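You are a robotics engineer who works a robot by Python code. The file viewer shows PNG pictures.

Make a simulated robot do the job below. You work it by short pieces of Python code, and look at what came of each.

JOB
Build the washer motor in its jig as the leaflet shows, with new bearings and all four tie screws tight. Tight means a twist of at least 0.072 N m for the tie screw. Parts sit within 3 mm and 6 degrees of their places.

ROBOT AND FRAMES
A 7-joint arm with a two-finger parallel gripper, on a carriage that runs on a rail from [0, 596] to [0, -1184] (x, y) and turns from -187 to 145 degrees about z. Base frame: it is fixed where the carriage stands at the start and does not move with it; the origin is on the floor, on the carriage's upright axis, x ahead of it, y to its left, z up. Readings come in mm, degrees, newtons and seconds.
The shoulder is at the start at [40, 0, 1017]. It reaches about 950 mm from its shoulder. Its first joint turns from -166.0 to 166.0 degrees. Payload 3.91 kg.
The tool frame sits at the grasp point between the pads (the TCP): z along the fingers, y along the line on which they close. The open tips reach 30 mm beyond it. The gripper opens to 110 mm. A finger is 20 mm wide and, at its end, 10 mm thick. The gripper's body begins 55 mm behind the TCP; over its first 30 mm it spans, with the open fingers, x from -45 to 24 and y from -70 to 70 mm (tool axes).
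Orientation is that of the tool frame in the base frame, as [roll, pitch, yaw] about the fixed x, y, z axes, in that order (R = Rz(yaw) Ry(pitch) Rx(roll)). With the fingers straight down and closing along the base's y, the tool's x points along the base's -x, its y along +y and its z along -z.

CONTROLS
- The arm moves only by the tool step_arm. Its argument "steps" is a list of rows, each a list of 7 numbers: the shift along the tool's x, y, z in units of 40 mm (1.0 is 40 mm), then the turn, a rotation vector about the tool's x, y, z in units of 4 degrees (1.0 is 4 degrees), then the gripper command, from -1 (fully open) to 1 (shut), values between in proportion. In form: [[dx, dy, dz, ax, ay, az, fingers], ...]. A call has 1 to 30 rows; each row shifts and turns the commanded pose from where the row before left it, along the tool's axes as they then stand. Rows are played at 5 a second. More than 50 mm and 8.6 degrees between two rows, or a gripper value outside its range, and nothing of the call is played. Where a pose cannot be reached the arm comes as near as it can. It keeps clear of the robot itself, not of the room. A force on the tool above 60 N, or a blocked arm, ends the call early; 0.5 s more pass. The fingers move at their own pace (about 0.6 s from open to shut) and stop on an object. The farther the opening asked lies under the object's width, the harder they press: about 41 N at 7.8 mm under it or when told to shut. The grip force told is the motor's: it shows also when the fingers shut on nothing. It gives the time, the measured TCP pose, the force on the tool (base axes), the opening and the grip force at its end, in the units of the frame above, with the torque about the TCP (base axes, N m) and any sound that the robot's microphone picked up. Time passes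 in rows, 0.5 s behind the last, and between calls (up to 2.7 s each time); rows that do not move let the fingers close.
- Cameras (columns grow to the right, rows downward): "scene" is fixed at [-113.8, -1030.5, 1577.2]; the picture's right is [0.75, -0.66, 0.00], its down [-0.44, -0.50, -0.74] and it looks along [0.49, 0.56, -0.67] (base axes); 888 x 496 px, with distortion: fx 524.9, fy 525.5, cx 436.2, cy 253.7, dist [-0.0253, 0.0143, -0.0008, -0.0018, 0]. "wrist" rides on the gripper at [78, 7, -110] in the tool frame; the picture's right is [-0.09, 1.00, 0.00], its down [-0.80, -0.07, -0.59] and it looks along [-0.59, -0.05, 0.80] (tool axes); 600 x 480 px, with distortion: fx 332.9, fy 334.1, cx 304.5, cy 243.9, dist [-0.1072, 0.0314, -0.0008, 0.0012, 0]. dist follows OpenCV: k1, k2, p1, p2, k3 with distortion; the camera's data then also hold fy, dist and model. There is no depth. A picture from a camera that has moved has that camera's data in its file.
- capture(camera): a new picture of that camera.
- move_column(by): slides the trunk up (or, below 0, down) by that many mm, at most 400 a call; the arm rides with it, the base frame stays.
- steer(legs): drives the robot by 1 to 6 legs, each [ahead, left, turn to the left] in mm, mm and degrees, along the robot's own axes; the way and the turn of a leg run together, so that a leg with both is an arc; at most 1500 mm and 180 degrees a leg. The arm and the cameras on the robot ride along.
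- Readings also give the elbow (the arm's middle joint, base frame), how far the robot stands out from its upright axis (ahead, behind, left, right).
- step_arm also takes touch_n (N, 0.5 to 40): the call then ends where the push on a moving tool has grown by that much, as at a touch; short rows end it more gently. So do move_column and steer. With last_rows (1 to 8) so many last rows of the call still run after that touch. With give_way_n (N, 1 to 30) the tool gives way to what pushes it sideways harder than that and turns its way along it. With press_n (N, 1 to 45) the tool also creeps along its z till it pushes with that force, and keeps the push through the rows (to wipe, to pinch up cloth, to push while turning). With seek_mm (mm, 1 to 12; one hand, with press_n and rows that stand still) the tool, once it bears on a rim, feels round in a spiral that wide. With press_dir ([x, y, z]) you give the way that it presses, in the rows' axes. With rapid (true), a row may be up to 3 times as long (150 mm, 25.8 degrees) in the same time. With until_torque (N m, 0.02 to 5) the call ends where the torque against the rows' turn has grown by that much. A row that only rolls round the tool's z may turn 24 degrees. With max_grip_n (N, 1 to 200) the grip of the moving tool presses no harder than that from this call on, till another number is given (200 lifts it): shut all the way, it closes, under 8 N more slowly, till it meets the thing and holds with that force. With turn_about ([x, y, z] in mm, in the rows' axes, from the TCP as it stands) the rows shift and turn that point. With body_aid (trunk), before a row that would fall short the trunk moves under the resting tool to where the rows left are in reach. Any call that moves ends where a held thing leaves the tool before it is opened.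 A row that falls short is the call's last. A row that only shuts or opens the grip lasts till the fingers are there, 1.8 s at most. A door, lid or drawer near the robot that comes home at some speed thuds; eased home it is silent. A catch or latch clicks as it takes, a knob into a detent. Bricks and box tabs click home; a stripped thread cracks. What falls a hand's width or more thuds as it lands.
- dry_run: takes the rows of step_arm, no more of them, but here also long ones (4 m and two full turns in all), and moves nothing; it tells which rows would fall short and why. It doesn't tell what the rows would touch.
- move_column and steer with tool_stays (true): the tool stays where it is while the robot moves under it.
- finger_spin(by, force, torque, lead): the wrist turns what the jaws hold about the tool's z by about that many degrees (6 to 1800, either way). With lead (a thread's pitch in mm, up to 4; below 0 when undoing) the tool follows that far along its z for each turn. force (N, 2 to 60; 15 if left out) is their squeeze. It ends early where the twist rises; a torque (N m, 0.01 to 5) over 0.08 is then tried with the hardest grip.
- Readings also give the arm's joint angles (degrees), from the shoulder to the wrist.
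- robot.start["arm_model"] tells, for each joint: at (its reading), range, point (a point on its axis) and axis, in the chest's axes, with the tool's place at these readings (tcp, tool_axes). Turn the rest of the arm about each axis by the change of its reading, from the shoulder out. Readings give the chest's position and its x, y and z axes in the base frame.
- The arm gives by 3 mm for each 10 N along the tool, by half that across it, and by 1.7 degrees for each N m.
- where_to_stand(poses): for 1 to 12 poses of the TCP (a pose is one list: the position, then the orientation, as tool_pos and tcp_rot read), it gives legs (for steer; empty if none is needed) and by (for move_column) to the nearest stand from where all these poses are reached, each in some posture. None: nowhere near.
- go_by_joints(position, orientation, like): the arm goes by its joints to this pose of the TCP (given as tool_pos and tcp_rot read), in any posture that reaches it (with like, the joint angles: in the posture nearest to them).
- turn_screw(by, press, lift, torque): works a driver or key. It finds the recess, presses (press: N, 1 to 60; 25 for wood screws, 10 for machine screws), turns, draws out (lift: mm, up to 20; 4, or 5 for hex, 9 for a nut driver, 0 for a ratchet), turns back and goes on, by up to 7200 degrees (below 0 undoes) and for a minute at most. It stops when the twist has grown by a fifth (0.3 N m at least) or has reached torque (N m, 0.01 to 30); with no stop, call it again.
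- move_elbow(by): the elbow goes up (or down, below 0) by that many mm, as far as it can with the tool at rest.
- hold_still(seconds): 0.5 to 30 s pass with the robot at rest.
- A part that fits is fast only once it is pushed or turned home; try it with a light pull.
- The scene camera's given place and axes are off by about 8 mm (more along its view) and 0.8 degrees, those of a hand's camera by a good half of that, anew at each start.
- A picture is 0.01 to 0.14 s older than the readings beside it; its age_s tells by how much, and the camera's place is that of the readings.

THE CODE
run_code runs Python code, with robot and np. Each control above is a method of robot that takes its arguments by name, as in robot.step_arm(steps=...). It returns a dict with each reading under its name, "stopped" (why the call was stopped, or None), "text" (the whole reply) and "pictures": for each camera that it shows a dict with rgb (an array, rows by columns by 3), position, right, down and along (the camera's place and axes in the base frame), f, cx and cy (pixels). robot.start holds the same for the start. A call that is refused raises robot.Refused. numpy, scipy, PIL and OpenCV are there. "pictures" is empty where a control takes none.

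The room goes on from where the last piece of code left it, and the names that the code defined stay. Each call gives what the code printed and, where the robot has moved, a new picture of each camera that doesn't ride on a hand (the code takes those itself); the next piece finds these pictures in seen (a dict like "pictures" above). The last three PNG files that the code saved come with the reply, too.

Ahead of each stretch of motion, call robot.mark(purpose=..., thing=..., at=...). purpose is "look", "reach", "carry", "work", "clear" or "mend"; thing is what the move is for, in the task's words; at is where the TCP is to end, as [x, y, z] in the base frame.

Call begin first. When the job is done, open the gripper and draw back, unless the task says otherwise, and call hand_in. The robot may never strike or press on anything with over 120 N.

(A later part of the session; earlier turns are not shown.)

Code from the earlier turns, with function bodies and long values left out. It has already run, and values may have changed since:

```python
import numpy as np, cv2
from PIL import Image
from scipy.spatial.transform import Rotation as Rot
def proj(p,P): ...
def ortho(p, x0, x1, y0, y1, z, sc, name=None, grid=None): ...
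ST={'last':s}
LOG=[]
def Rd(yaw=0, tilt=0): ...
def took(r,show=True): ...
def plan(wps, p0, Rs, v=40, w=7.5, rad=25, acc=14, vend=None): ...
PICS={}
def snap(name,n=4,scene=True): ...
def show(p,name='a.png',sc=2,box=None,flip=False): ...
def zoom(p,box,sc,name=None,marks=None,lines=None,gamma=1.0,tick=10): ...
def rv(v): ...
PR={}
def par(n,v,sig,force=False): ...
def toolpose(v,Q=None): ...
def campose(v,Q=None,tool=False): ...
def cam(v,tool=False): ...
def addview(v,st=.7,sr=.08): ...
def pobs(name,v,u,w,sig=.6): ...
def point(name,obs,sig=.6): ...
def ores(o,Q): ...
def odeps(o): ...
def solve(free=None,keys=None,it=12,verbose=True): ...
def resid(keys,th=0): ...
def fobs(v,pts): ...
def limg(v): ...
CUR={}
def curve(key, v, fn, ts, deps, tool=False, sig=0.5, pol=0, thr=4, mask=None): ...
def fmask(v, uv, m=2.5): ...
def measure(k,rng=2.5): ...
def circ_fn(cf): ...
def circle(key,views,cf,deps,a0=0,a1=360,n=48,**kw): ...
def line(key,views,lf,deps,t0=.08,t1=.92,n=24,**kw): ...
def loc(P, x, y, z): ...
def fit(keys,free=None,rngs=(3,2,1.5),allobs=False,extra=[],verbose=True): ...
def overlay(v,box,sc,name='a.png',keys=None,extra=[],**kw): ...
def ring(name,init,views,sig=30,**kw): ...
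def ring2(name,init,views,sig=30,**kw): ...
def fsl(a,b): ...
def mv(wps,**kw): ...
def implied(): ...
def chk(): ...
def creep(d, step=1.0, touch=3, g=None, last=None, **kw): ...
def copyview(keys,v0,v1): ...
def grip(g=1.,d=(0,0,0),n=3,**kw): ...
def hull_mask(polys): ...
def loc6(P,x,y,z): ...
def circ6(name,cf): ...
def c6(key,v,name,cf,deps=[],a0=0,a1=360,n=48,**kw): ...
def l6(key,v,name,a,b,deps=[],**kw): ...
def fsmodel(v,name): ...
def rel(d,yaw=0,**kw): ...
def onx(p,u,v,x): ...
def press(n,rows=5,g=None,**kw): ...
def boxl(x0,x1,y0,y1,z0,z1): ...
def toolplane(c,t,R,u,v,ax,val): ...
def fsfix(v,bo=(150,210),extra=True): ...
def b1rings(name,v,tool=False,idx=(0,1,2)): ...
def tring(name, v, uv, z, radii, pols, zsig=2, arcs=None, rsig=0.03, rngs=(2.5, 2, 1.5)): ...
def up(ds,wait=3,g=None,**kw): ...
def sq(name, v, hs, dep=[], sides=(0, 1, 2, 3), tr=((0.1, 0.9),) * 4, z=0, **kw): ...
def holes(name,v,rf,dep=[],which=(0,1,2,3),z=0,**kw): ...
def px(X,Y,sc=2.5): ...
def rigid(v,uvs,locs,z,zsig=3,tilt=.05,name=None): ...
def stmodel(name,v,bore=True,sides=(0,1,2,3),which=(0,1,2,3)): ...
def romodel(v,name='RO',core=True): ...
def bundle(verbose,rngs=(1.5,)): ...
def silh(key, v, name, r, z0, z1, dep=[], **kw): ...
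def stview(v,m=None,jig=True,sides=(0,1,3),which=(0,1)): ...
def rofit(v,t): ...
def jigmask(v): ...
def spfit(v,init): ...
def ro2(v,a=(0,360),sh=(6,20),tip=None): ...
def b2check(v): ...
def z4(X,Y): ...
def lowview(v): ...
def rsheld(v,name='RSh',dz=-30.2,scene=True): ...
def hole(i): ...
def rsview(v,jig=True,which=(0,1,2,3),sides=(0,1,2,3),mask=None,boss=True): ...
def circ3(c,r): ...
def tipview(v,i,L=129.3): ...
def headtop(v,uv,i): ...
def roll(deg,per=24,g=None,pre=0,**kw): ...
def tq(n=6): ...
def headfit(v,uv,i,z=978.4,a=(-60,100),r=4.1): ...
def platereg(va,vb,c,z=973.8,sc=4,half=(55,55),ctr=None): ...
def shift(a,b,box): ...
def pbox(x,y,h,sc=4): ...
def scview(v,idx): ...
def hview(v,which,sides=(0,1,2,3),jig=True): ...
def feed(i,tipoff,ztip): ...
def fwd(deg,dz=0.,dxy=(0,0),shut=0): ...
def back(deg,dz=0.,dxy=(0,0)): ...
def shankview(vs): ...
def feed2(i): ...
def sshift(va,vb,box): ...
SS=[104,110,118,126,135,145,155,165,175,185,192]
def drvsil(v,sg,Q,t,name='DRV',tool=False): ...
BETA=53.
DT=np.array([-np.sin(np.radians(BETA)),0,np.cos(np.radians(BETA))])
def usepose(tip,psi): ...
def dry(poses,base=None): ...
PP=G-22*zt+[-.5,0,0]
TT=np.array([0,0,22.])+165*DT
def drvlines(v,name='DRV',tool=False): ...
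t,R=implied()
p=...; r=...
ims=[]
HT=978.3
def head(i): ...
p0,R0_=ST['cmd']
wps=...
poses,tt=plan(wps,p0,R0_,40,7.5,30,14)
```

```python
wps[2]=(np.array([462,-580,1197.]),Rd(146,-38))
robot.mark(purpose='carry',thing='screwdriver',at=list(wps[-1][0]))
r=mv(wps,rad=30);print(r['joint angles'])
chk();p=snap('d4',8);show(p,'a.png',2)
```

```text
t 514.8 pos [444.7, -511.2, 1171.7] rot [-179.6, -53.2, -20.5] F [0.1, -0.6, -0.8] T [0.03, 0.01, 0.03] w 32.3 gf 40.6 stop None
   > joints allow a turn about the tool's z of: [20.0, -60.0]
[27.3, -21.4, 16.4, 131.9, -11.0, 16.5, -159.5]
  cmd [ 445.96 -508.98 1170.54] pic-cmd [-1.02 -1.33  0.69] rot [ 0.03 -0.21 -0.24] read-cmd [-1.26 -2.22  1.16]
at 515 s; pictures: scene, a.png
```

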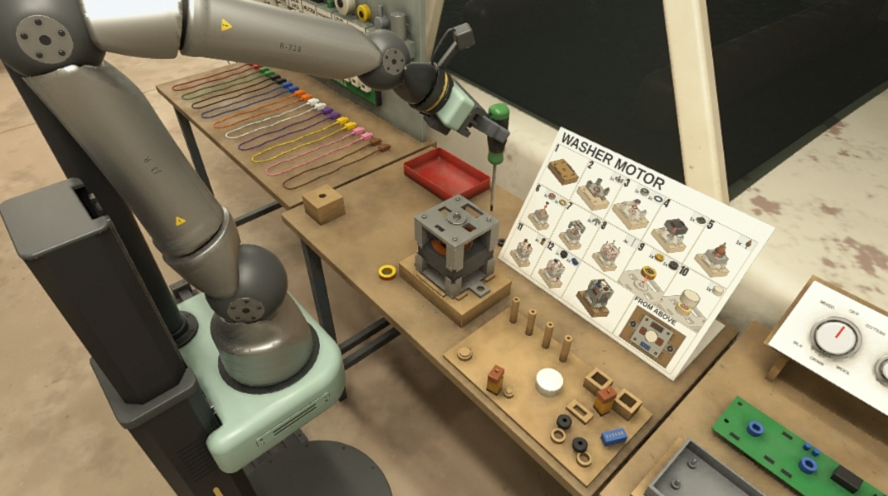

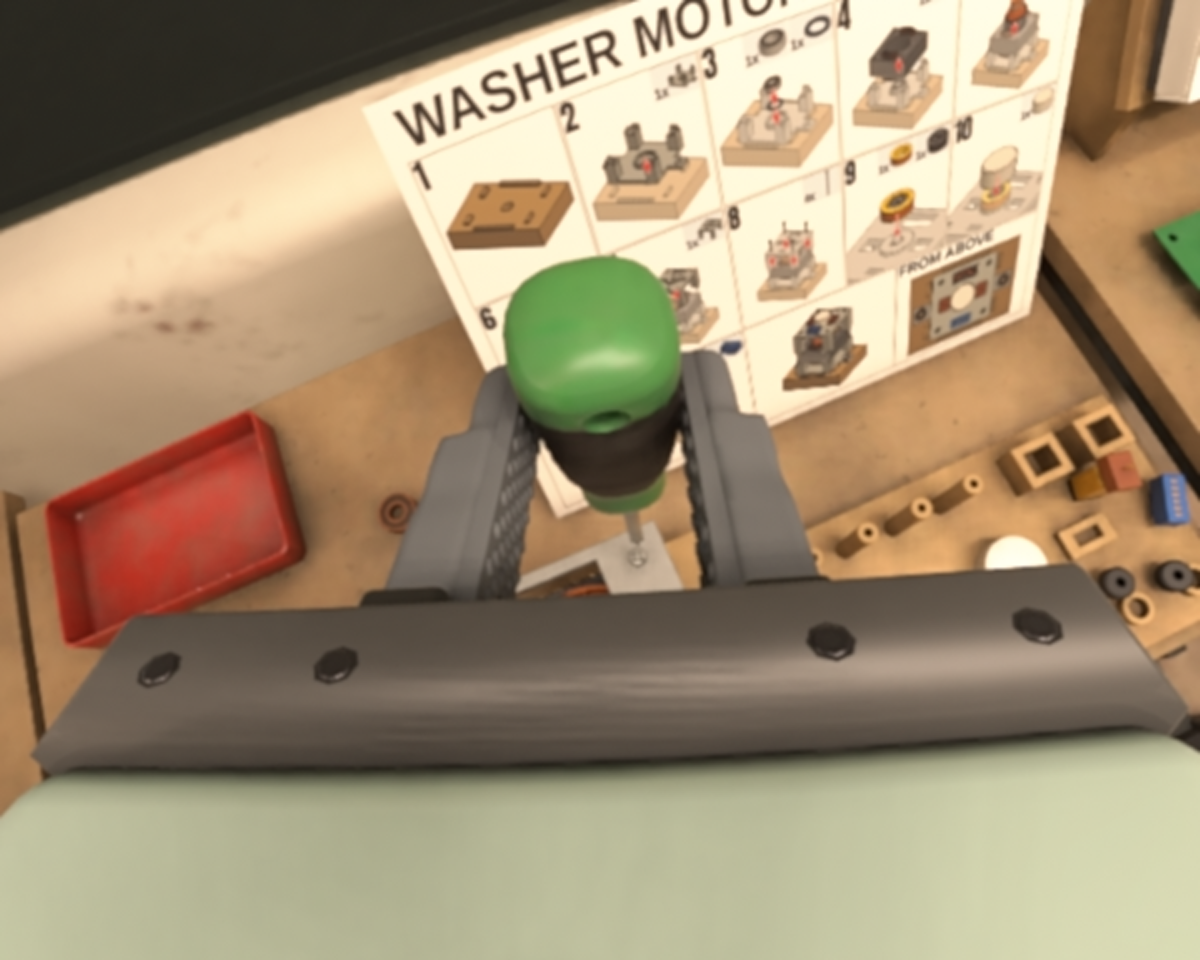

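```python
def tipzoom(v,i,name='a.png',TTx=None):
    t,R=toolpose(v);tp=t+R@(TT if TTx is None else TTx);h=head(i);ims=[]
    for vv,hw in((v,14),('S_'+v,14)):
        c=cam(vv);c0=proj(c,h)[0]-[0,hw*.35];sc=25
        L=[proj(c,circ3(h,3.8)),(proj(c,np.array([tp,tp-30*R@DT])),(255,0,0)),(proj(c,circ3(tp-6*R@DT,2.8)),(255,0,0))]
        ims.append(zoom(PICS[vv],(c0[0]-hw,c0[1]-hw,c0[0]+hw,c0[1]+hw),sc,None,lines=L,tick=2,gamma=1.3)[:690,:690])
    Image.fromarray(np.hstack(ims)).save(name);print('model tip-head',tp-h)
addview('d4');tipzoom('d4',3)
zoom(PICS['S_d4'],(440,90,540,230),8,'b.png')
```

```text
model tip-head [-0.39 -1.31 14.75]
at 515 s; pictures: a.png, b.png
```

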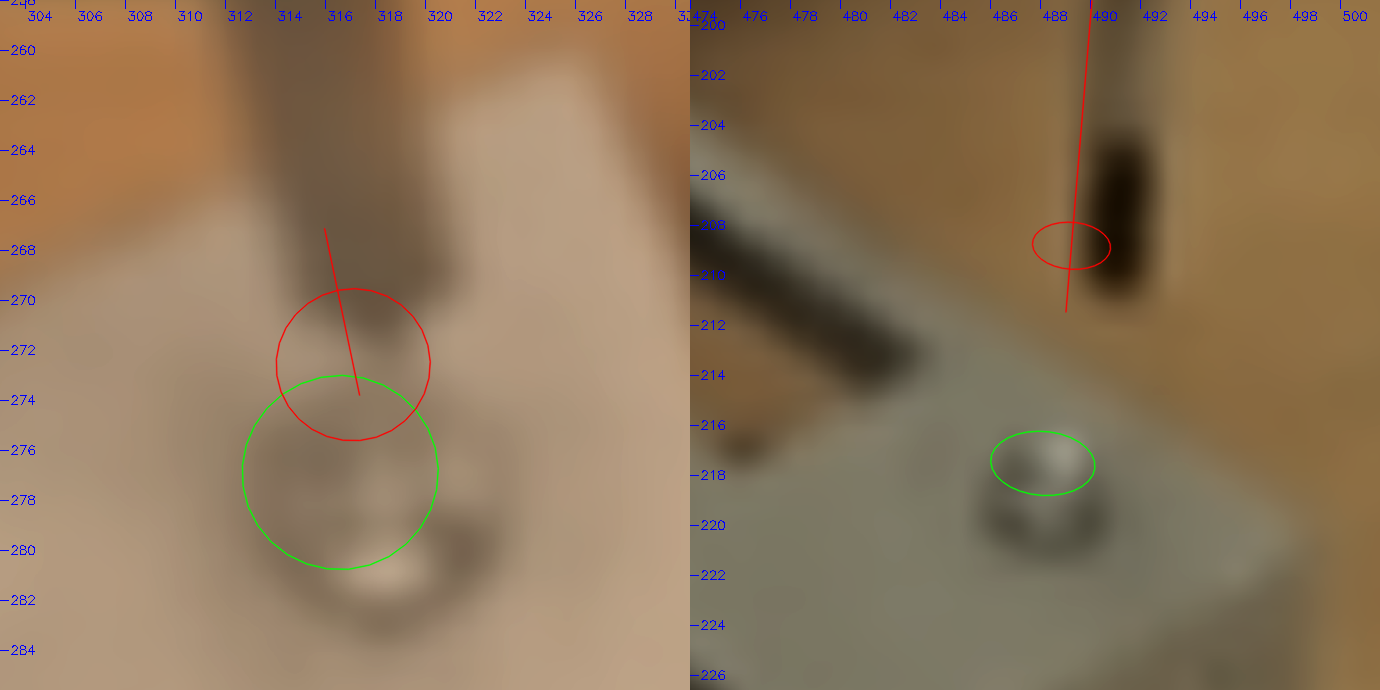

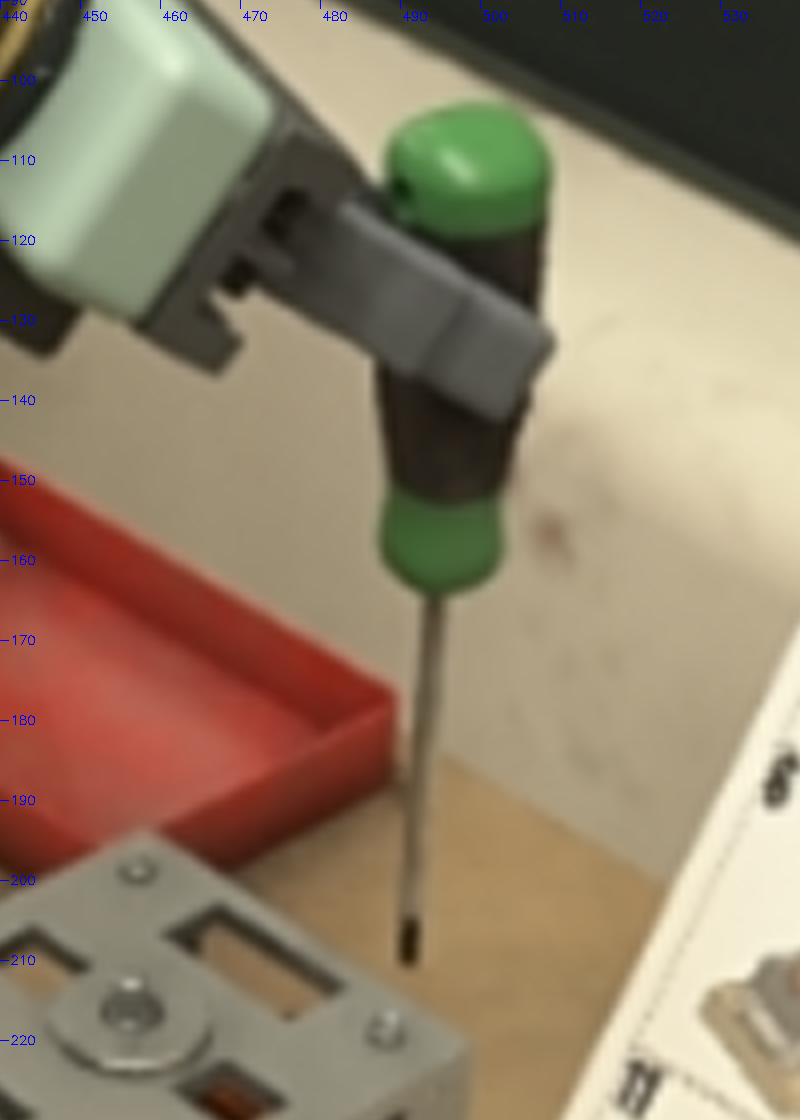

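```python
rot=Rot.align_vectors([-DT],[[0,0,1]])[0].as_rotvec(degrees=True)
par('DRT',[*(TT+[1.8,0.5,2.4]),*rot],np.array([3,3,3,1.5,1.5,1.5]),force=True)
def drtcurves(v,scene=True):
    ks=[]
    def sil(vv,sg,Q,t,rf):
        tt,R=toolpose(v,Q);P=Q['DRT'];Rb=R@rv(P[3:6]);o0=tt+R@P[:3];o=Rb.T@(campose(vv,Q)[0]-o0);rr=rf(Q,t)
        a=np.arctan2(o[1],o[0])+sg*np.arccos(rr/np.hypot(o[0],o[1]))
        return o0+(Rb@np.stack([rr*np.cos(a),rr*np.sin(a),t])).T
    rs=lambda Q,t:np.full_like(t,Q['DRs'][0])
    rh=lambda Q,t:np.interp(t,SS,Q['DRVr'])*Q['DRs'][1]
    for sg in(-1,1):
        curve('dts%d'%sg,v,lambda Q,t,sg=sg:sil(v,sg,Q,t,rs),np.linspace(8,48,12),['DRT','DRs'],mask='none');ks.append(('dts%d'%sg,v))
        if scene:
            curve('dts%d'%sg,'S_'+v,lambda Q,t,sg=sg:sil('S_'+v,sg,Q,t,rs),np.linspace(5,90,30),['DRT','DRs','v_'+v],mask='none');ks.append(('dts%d'%sg,'S_'+v))
            curve('dth%d'%sg,'S_'+v,lambda Q,t,sg=sg:sil('S_'+v,sg,Q,t,rh),np.r_[np.linspace(110,138,10),np.linspace(184,190,4)],['DRT','DRs','v_'+v],mask='none');ks.append(('dth%d'%sg,'S_'+v))
    return ks
par('DRs',[2.8,1.0],np.array([.3,.05]),force=True)
PR['v_d4'][:]=[0,1.2,0,0,0,0]
kr=rsview('d4',jig=False,which=(),sides=(0,1,2,3))
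for k in kr: CUR[k]['mask']=lambda uv:(np.abs(uv[:,0]-316)>7)|(uv[:,1]>275)
fit(kr,free=['v_d4'],rngs=(3,2))
kd=drtcurves('d4')
fit(kd+kr,free=['DRT','DRs','v_d4'],rngs=(2,1.5,1.2))
TT2=PR['DRT'][:3].copy();DT2=-rv(PR['DRT'][3:])[:,2];print(TT,TT2,DT,DT2,np.degrees(np.arcsin(DT2[1])),np.degrees(np.arctan2(-DT2[0],DT2[2])))
overlay('d4',(250,230,370,305),10,'b.png');overlay('S_d4',(440,90,540,230),8,'c.png')
tipzoom('d4',3,TTx=TT2)
```

```text
v_d4 [ 0.75  1.36  0.06  0.06 -0.03  0.01] +- [0.33 0.31 0.68 0.07 0.07 0.08]
DRT [-129.3     1.02  123.26    0.29  126.86   -0.59] +- [1.38 0.29 1.12 1.37 0.35 0.86]
DRs [2.89 0.99] +- [0.1  0.01]
v_d4 [ 0.76  1.34  0.07  0.06 -0.03  0.01] +- [0.33 0.31 0.67 0.07 0.07 0.08]
[-131.77    0.    121.3 ] [-129.3     1.02  123.26] [-0.8  0.   0.6] [-0.8   0.01  0.6 ] 0.5323054670661399 53.13751072539662
model tip-head [ 2.99 -1.8  15.63]
at 515 s; pictures: b.png, c.png, a.png
```

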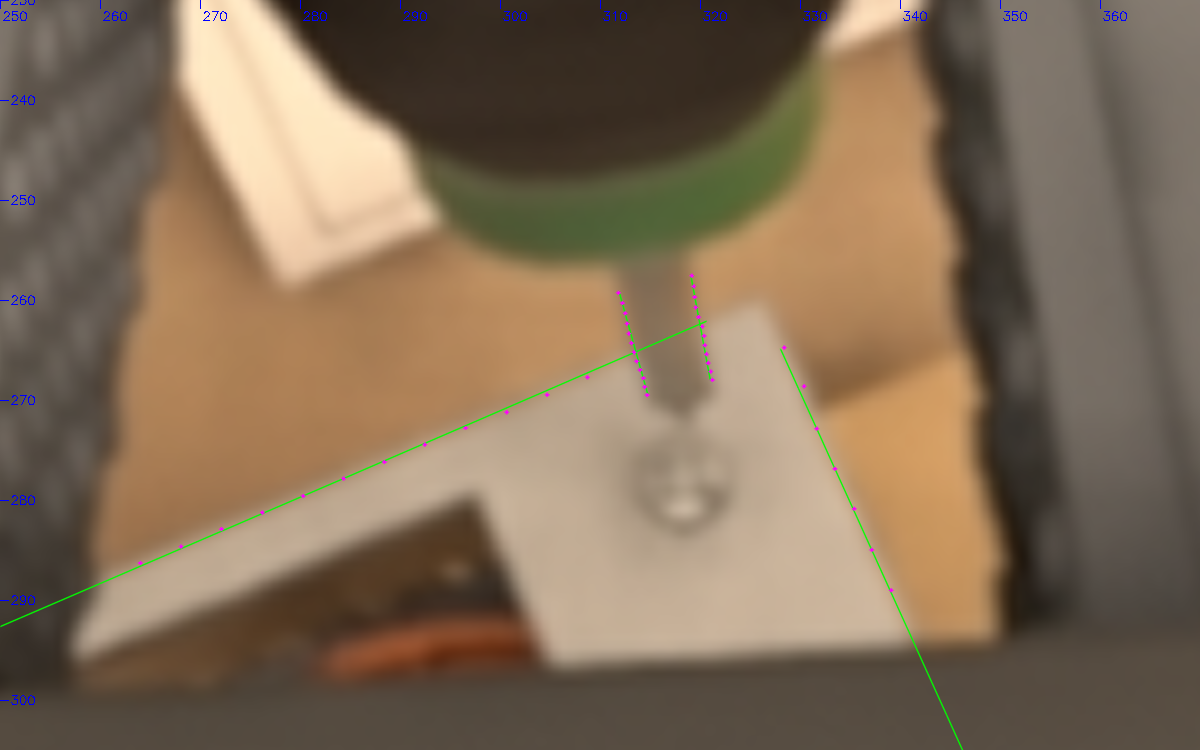

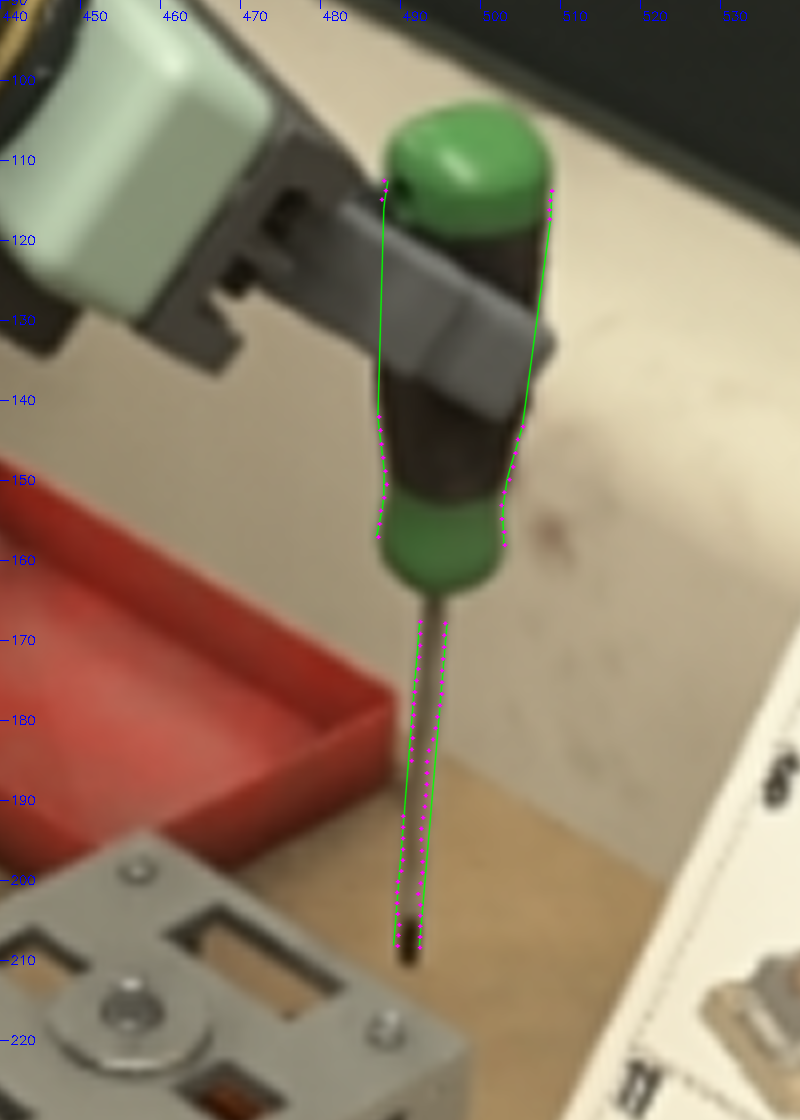

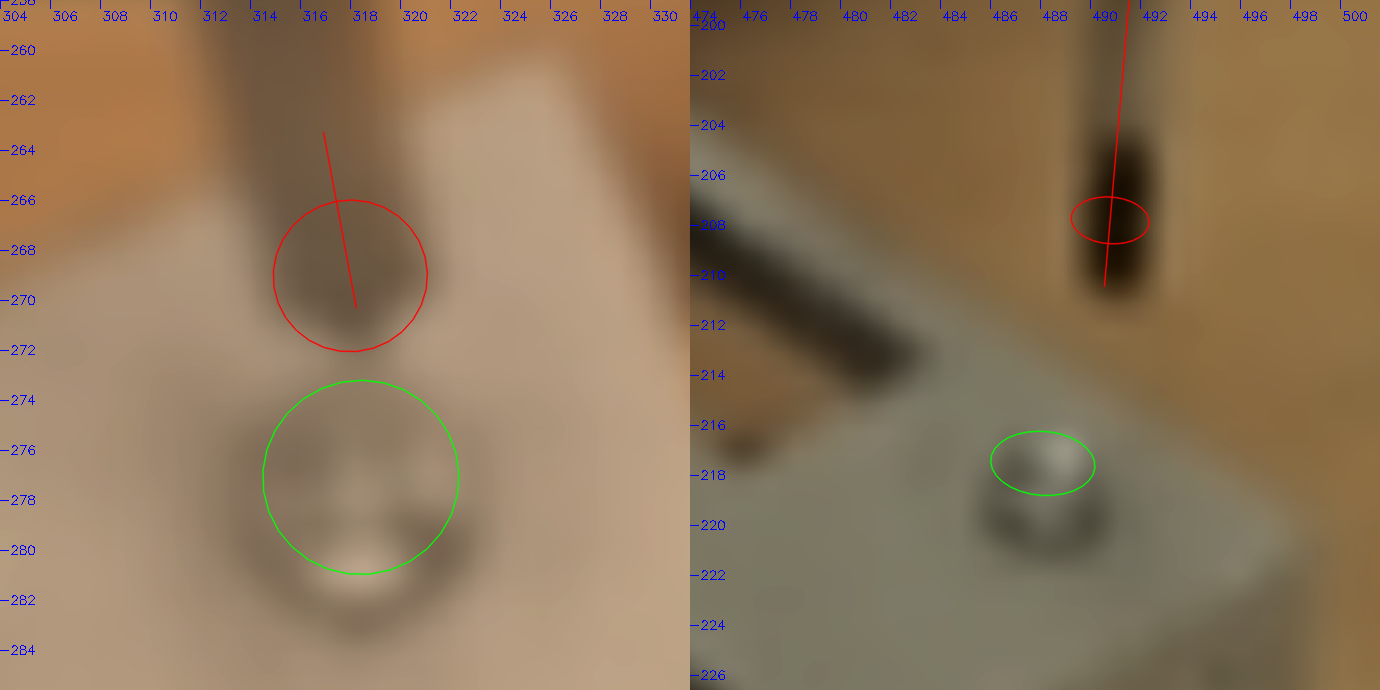

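```python
TT2=TT2+0.8*DT2
def usepose(tip,psi):
    R=Rd(psi,-BETA);d=R@DT2;R=Rot.align_vectors([[0,0,-1]],[d])[0].as_matrix()@R
    return (np.array(tip)-R@TT2,R)
def dview(v,i,refit=False,prior=(0,1.2,0)):
    addview(v);PR['v_'+v][:3]=prior
    kr=rsview(v,jig=False,which=(),sides=(0,1,2,3))
    for k in kr: CUR[k]['mask']=lambda uv:((np.abs(uv[:,0]-316)>7)|(uv[:,1]>275))&(uv[:,1]<291)&(uv[:,1]>259)&(uv[:,0]>266)&(uv[:,0]<343)
    fit(kr,free=['v_'+v],rngs=(3.5,2),verbose=False)
    kd=drtcurves(v)
    fit(kd+kr,free=['v_'+v]+(['DRT'] if refit else []),rngs=(2,1.5,1.2))
    t,R=toolpose(v);print('tilt',np.degrees((R@DT2)[:2]),'psi',np.degrees(np.arctan2(*(-R[:2,2])[::-1])))
    tipzoom(v,i,TTx=TT2);return t,R
ST['cmd']=toolpose('d4')
robot.mark(purpose='work',thing='tie screw 4',at=list(usepose(head(3)+[0,0,-2.5],140)[0]))
r=mv([usepose(head(3)+[0,0,3],158)],v=8)
p=snap('d5',8);t,R=dview('d5',3)
```

```text
t 515.8 pos [441.8, -509.4, 1160.4] rot [-179.0, -53.3, -22.7] F [0.0, 0.4, -0.8] T [0.02, 0.03, 0.02] w 32.3 gf 41.4 stop None
   > joints allow a turn about the tool's z of: [10.0, -60.0]
v_d5 [ 0.53  0.32  0.18  0.02 -0.01  0.01] +- [0.26 0.24 0.59 0.07 0.07 0.08]
tilt [ 0.12 -0.12] psi 158.46184946424287
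model tip-head [ 1.2  -0.28  2.89]
at 516 s; pictures: scene, a.png
```

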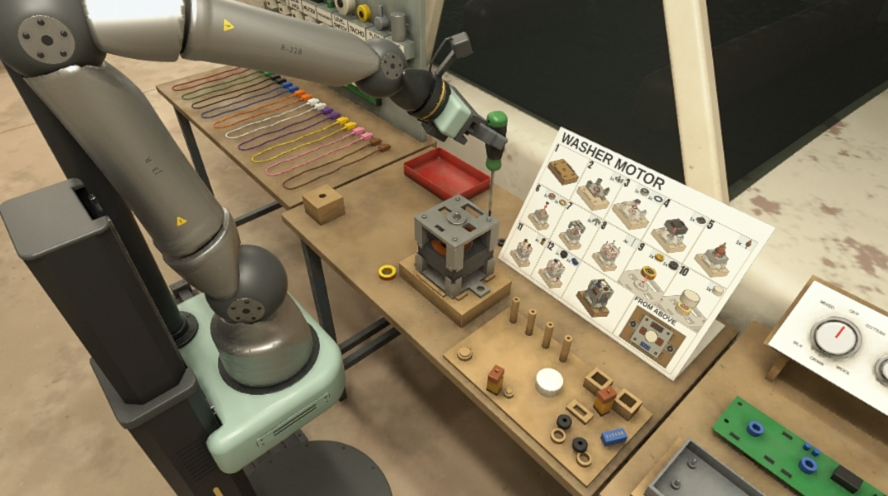

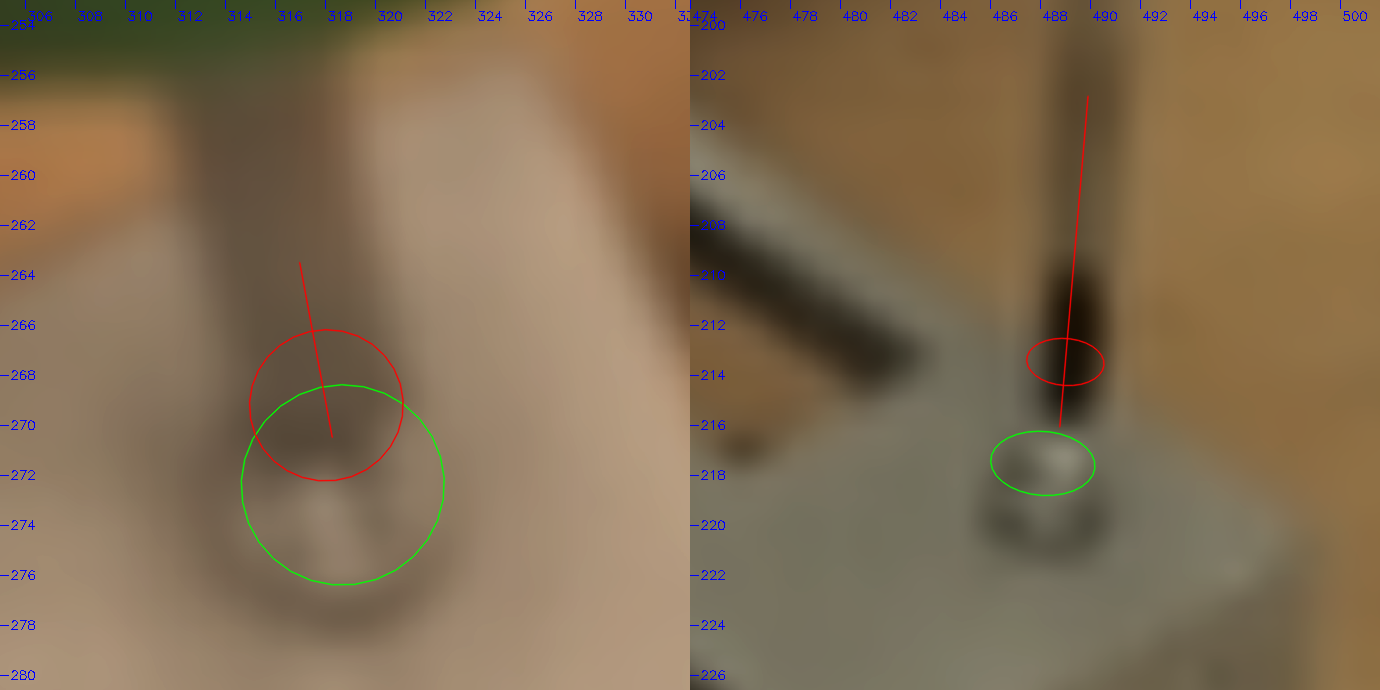

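```python
ST['cmd']=(t,R)
r=mv([usepose(head(3)+[-.2,.1,1.8],155.5)],v=8)
r=creep([0,0,-7],step=1.0,touch=2.5)
p=snap('d6',8);t,R=dview('d6',3,prior=(0.5,.5,0));print(implied()[0]+R@TT2-head(3))
```

```text
t 516.5 pos [442.2, -509.5, 1158.3] rot [-178.9, -53.2, -25.1] F [0.2, -0.2, 0.5] T [0.03, 0.01, 0.01] w 32.3 gf 41.0 stop None
   > joints allow a turn about the tool's z of: [0.0, -60.0]
t 518.1 pos [442.0, -508.8, 1152.7] rot [-178.9, -53.3, -25.1] F [-0.1, 0.0, 0.6] T [0.03, -0.06, -0.02] w 32.3 gf 40.4 stop None
   > joints allow a turn about the tool's z of: [0.0, -60.0]
v_d6 [-0.    1.64  0.1   0.06 -0.    0.  ] +- [0.26 0.24 0.59 0.07 0.07 0.08]
tilt [0.3  0.04] psi 156.37897986274373
model tip-head [ 0.2   0.1  -4.82]
[ 0.2  -1.54 -4.93]
at 518 s; pictures: scene, a.png
```

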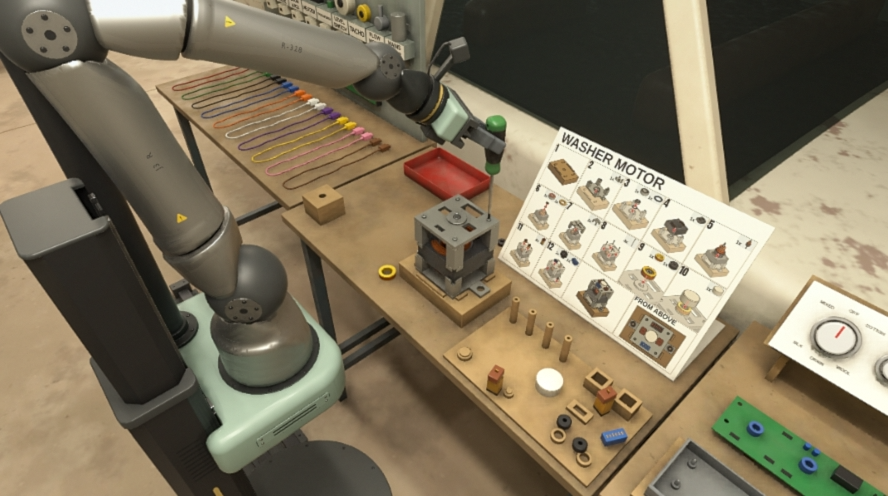

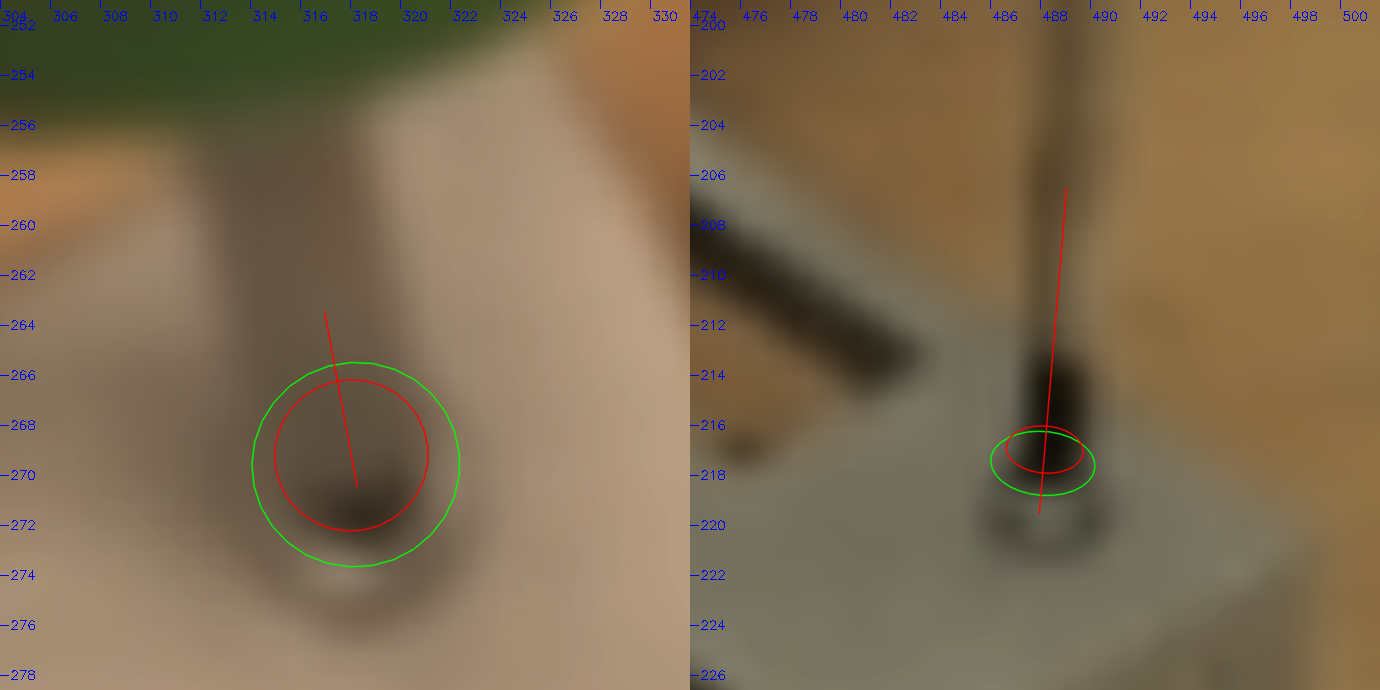

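```python
def dturn(deg,per=1.2,tq_=0.12,press=8):
    n=int(np.ceil(abs(deg)/per));kw={}
    if tq_: kw['until_torque']=tq_
    if press: kw.update(press_n=press,press_dir=list(map(float,DT2)))
    r=took(robot.step_arm(steps=[[0,0,0,*map(float,DT2*deg/n/4),1.0]]*n,turn_about=list(map(float,TT2)),**kw));return r
def axtq(r):
    R=Rot.from_euler('xyz',r['tcp_rot'],degrees=True).as_matrix();rt=R@TT2/1000;F=np.array(r['wrist_force']);T=np.array(r['ft_torque'])
    return T[2]-np.cross(rt,F)[2]
r=took(robot.step_arm(steps=[[0,0,0,0,0,0,1.0]]*5,press_n=8,press_dir=list(map(float,DT2))))
p=snap('d7',4);t,R=dview('d7',3,prior=(0,1,0))
```

```text
t 519.3 pos [441.7, -508.2, 1152.9] rot [-178.9, -53.6, -25.2] F [-0.6, -0.2, 6.6] T [-0.06, -0.03, 0.01] w 32.3 gf 40.7 stop None
   > mean force: [-0.2, -0.25, 6.48]
   > joints allow a turn about the tool's z of: [0.0, -60.0]
v_d7 [ 0.58  1.7   0.17  0.07 -0.02 -0.  ] +- [0.26 0.24 0.58 0.07 0.07 0.08]
tilt [ 0.43 -0.2 ] psi 156.18026042443677
model tip-head [ 0.02 -0.01 -4.45]
at 519 s; pictures: scene, a.png
```

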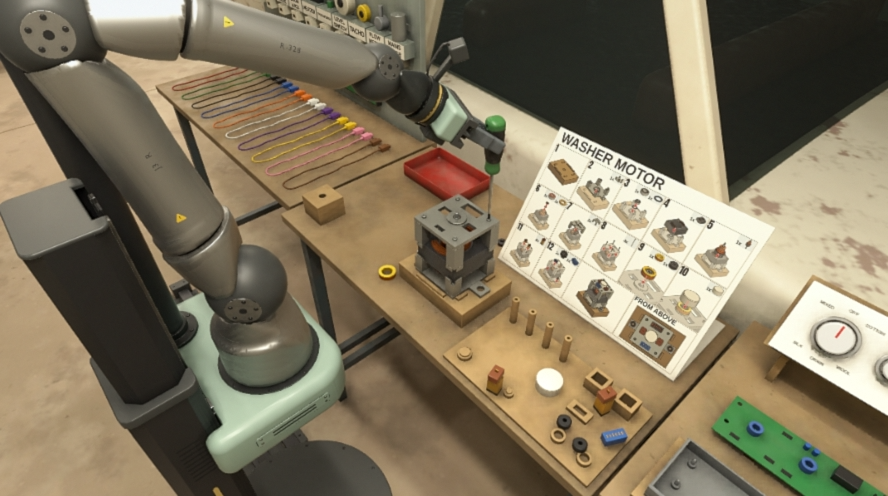

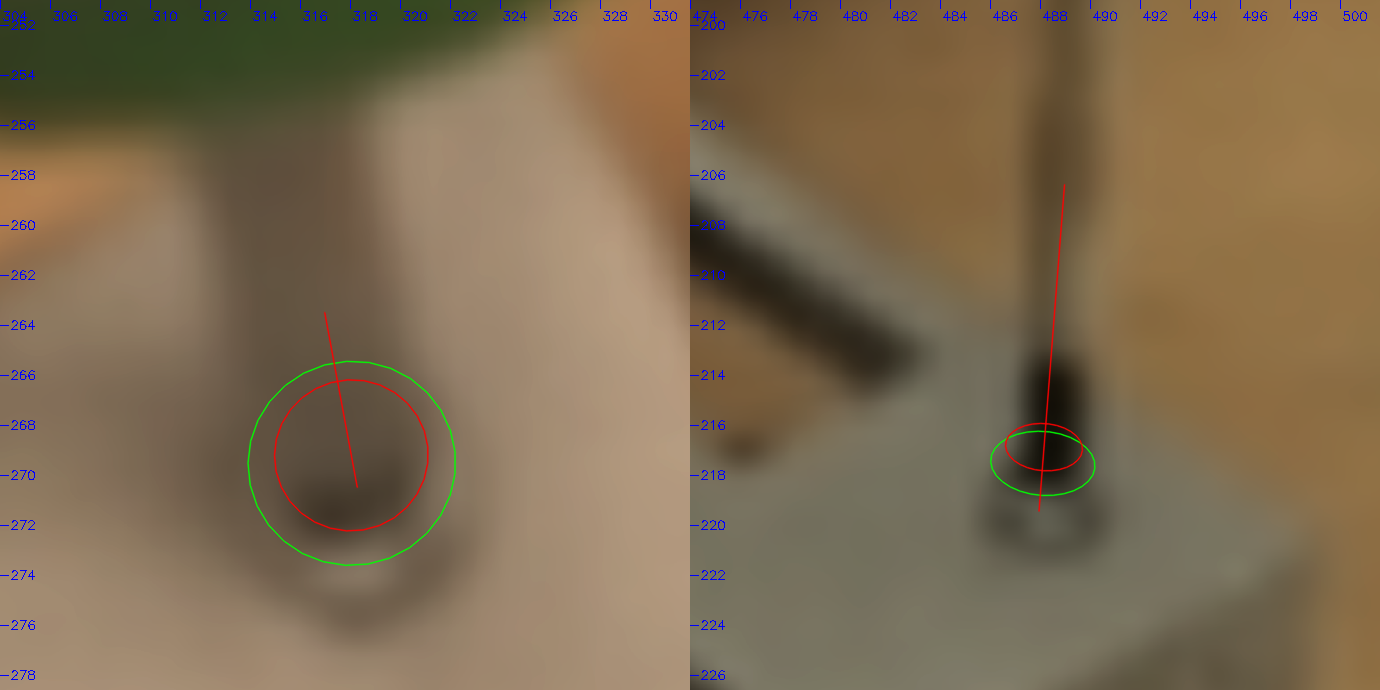

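```python
r=dturn(24);print(r['joint angles'],axtq(r))
p=snap('d8',4);t,R=dview('d8',3,prior=(0,1,0))
```

```text
t 520.2 pos [443.2, -506.9, 1153.0] rot [-179.7, -53.6, -25.1] F [-0.4, 0.2, -0.1] T [-0.03, -0.03, 0.01] w 32.3 gf 40.8 stop stopped in row 2: the arm was blocked (arm near the robot's body); the commanded pose is now the measured one
   > joints allow a turn about the tool's z of: [0.0, -60.0]
   > stops so far: 1
   > stopped in row 2: the arm was blocked (arm near the robot's body); the commanded pose is now the measured one
[31.3, -21.3, 22.9, 134.2, -27.2, 15.8, -137.8] 0.009910301448302546
v_d8 [ 1.15  0.82  0.29  0.03 -0.05 -0.01] +- [0.27 0.24 0.59 0.07 0.07 0.08]
tilt [ 0.12 -0.66] psi 155.1366879515196
model tip-head [-0.11  0.09 -5.02]
at 520 s; pictures: scene, a.png
```

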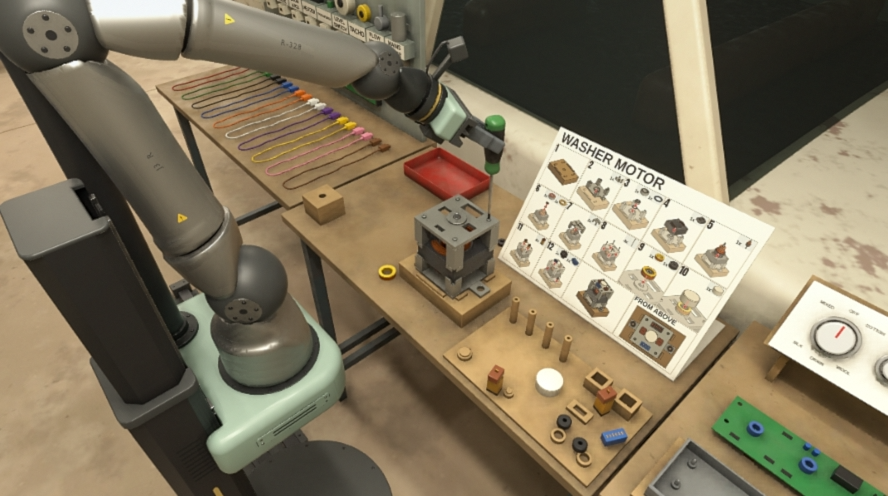

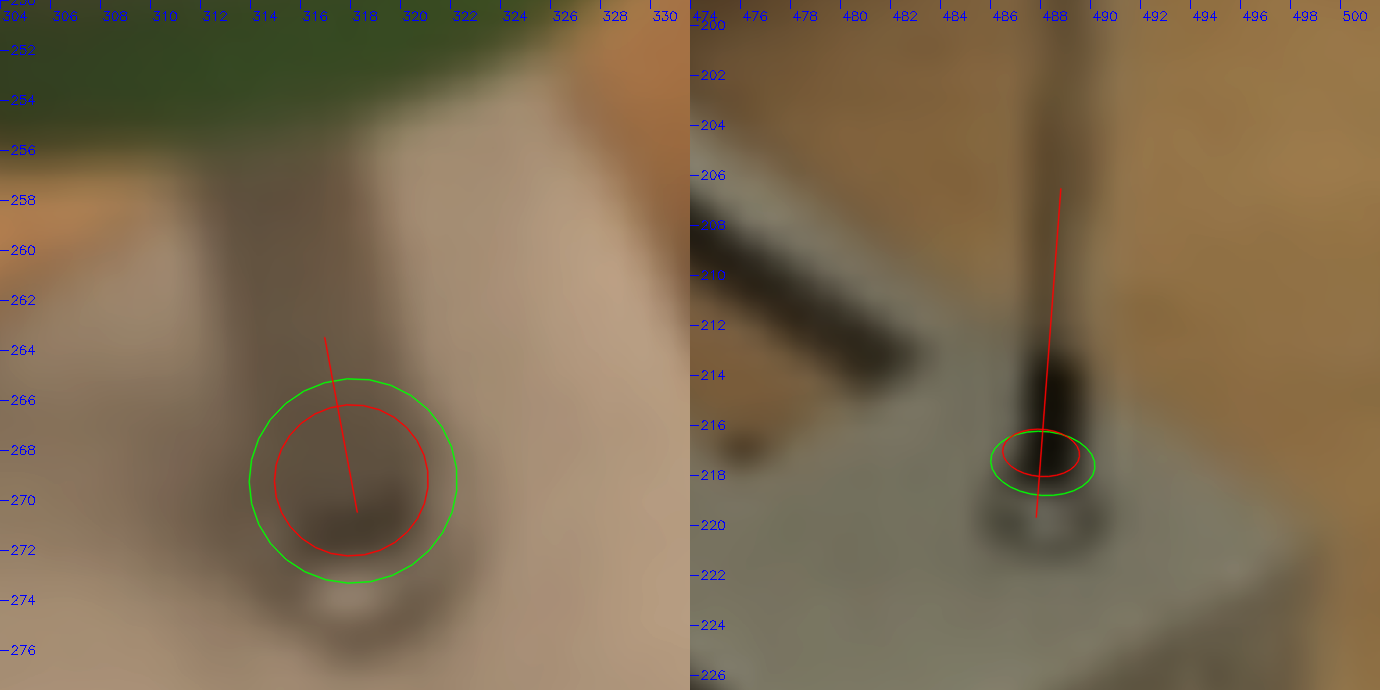

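```python
ST['cmd']=(t,R)
r=creep([0,0,-2.6],step=1.3,touch=0)
if 3<r['wrist_force'][2]<13:
    r=dturn(24,press=0);print(r['joint angles'],axtq(r))
p=snap('d9',4);t,R=dview('d9',3,prior=(0.5,1,0))
```

```text
t 521.0 pos [442.9, -506.9, 1153.0] rot [-179.7, -53.8, -25.2] F [-2.1, -0.7, 5.2] T [-0.08, 0.07, -0.05] w 32.3 gf 41.4 stop None
   > joints allow a turn about the tool's z of: [0.0, -60.0]
   > stops so far: 1
t 522.2 pos [443.2, -504.7, 1152.9] rot [179.9, -53.7, -28.0] F [0.9, -0.5, 0.1] T [-0.06, -0.02, 0.01] w 32.3 gf 41.3 stop stopped in row 5: the arm was blocked (arm near the robot's body); the commanded pose is now the measured one
   > joints allow a turn about the tool's z of: [0.0, -60.0]
   > stops so far: 2
   > stopped in row 5: the arm was blocked (arm near the robot's body); the commanded pose is now the measured one
[31.2, -20.8, 24.8, 133.8, -37.0, 18.5, -125.2] 0.009157132383998855
v_d9 [ 0.27  1.71  0.32  0.04 -0.04  0.  ] +- [0.26 0.24 0.58 0.07 0.07 0.08]
tilt [ 0.23 -0.88] psi 151.74250145131768
model tip-head [ 0.25 -0.28 -4.43]
at 522 s; pictures: scene, a.png
```

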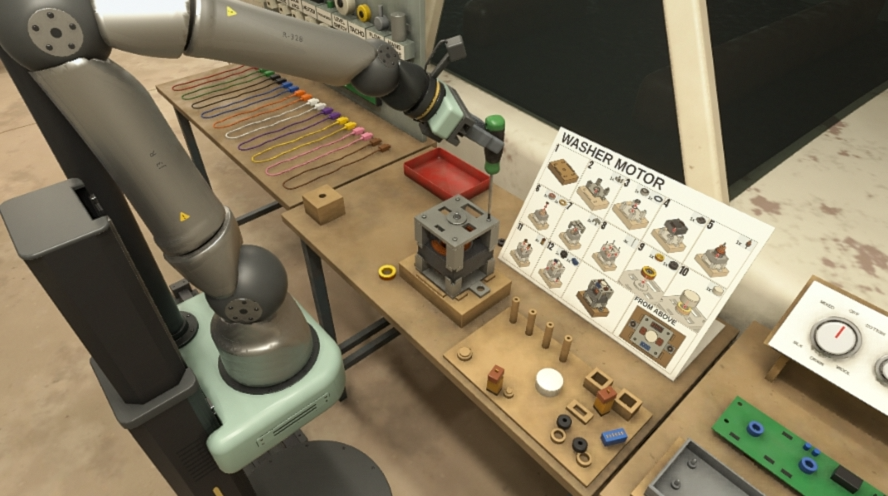

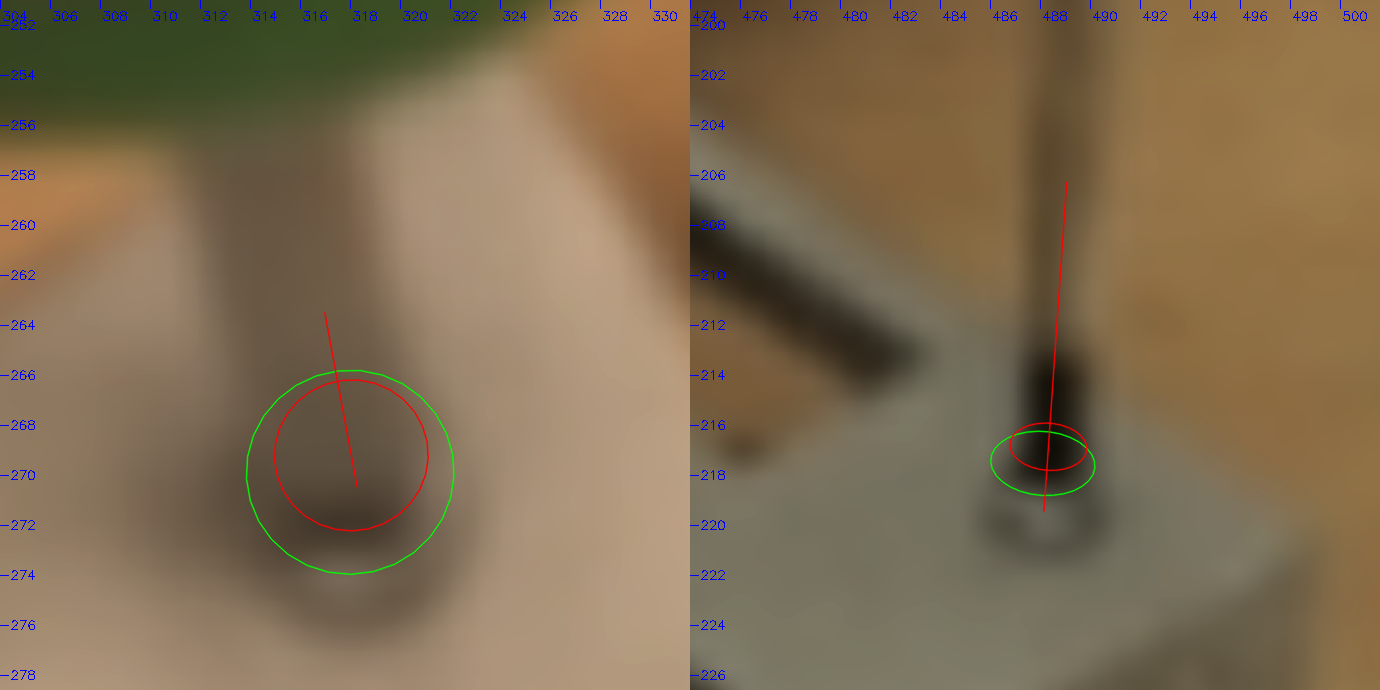

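```python
print([ (l['elbow'],l['chest position']) for l in LOG[-4:]])
robot.mark(purpose='mend',thing='screwdriver (arm too near its own column)',at=list(t+[0,0,14]))
ST['cmd']=(t,R)
r=mv([(t+[0,0,14],R)],v=8)
r=took(robot.steer(legs=[[0,-270,0]],tool_stays=True));print(r['text'])
p=snap('d10',8);t,R=dview('d10',3,prior=(0,0,0));show(p,'b.png',2)
```

```text
[([-44.4, -362.9, 1389.5], [-0.3, -430.2, 1022.2]), ([-42.2, -365.0, 1387.3], [-0.0, -430.2, 1021.2]), ([-44.0, -366.8, 1388.4], [-0.2, -430.3, 1022.0]), ([-39.1, -359.5, 1389.8], [-0.0, -430.3, 1021.6])]
t 523.3 pos [442.6, -505.0, 1166.8] rot [179.9, -53.8, -27.9] F [0.3, -0.3, -0.4] T [-0.02, 0.03, -0.01] w 32.3 gf 40.7 stop None
   > joints allow a turn about the tool's z of: [0.0, -60.0]
   > stops so far: 2
t 524.1 pos [443.1, -505.5, 1166.7] rot [179.8, -53.7, -27.9] F [-0.1, -0.2, -0.3] T [0.02, 0.01, 0.01] w 32.3 gf 41.1 stop None
   > stops so far: 2
   > cut short: leg 1
time: 524.1
tool_pos: [443.1, -505.5, 1166.7]
tcp_rot: [179.8, -53.7, -27.9]
wrist_force: [-0.1, -0.2, -0.3]
ft_torque: [0.02, 0.01, 0.01]
grip_width: 32.3
grasp_force: 41.1
joint angles: [28.8, -21.7, 25.2, 131.9, -35.6, 22.3, -125.1]
elbow: [-47.9, -380.1, 1389.2]
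trunk travel left (down, up): [-466.0, 124.0]
robot x, y, heading: [2.8, -446.0, 0.1]
stands out: [481.0, 209.0, 1254.0, 947.0]
chest position: [-0.1, -447.6, 1021.7]
chest axes: [[1.0, 0.0042, 0.0], [-0.0042, 1.0, 0.0004], [0.0, -0.0004, 1.0]]
stops so far: 2
cut short: leg 1
v_d10 [-0.31  1.19  0.39  0.02 -0.02  0.01] +- [0.26 0.24 0.59 0.07 0.07 0.08]
tilt [ 0.26 -0.94] psi 151.78811274983752
model tip-head [ 0.03 -1.07 10.  ]
at 524 s; pictures: scene, a.png, b.png
```

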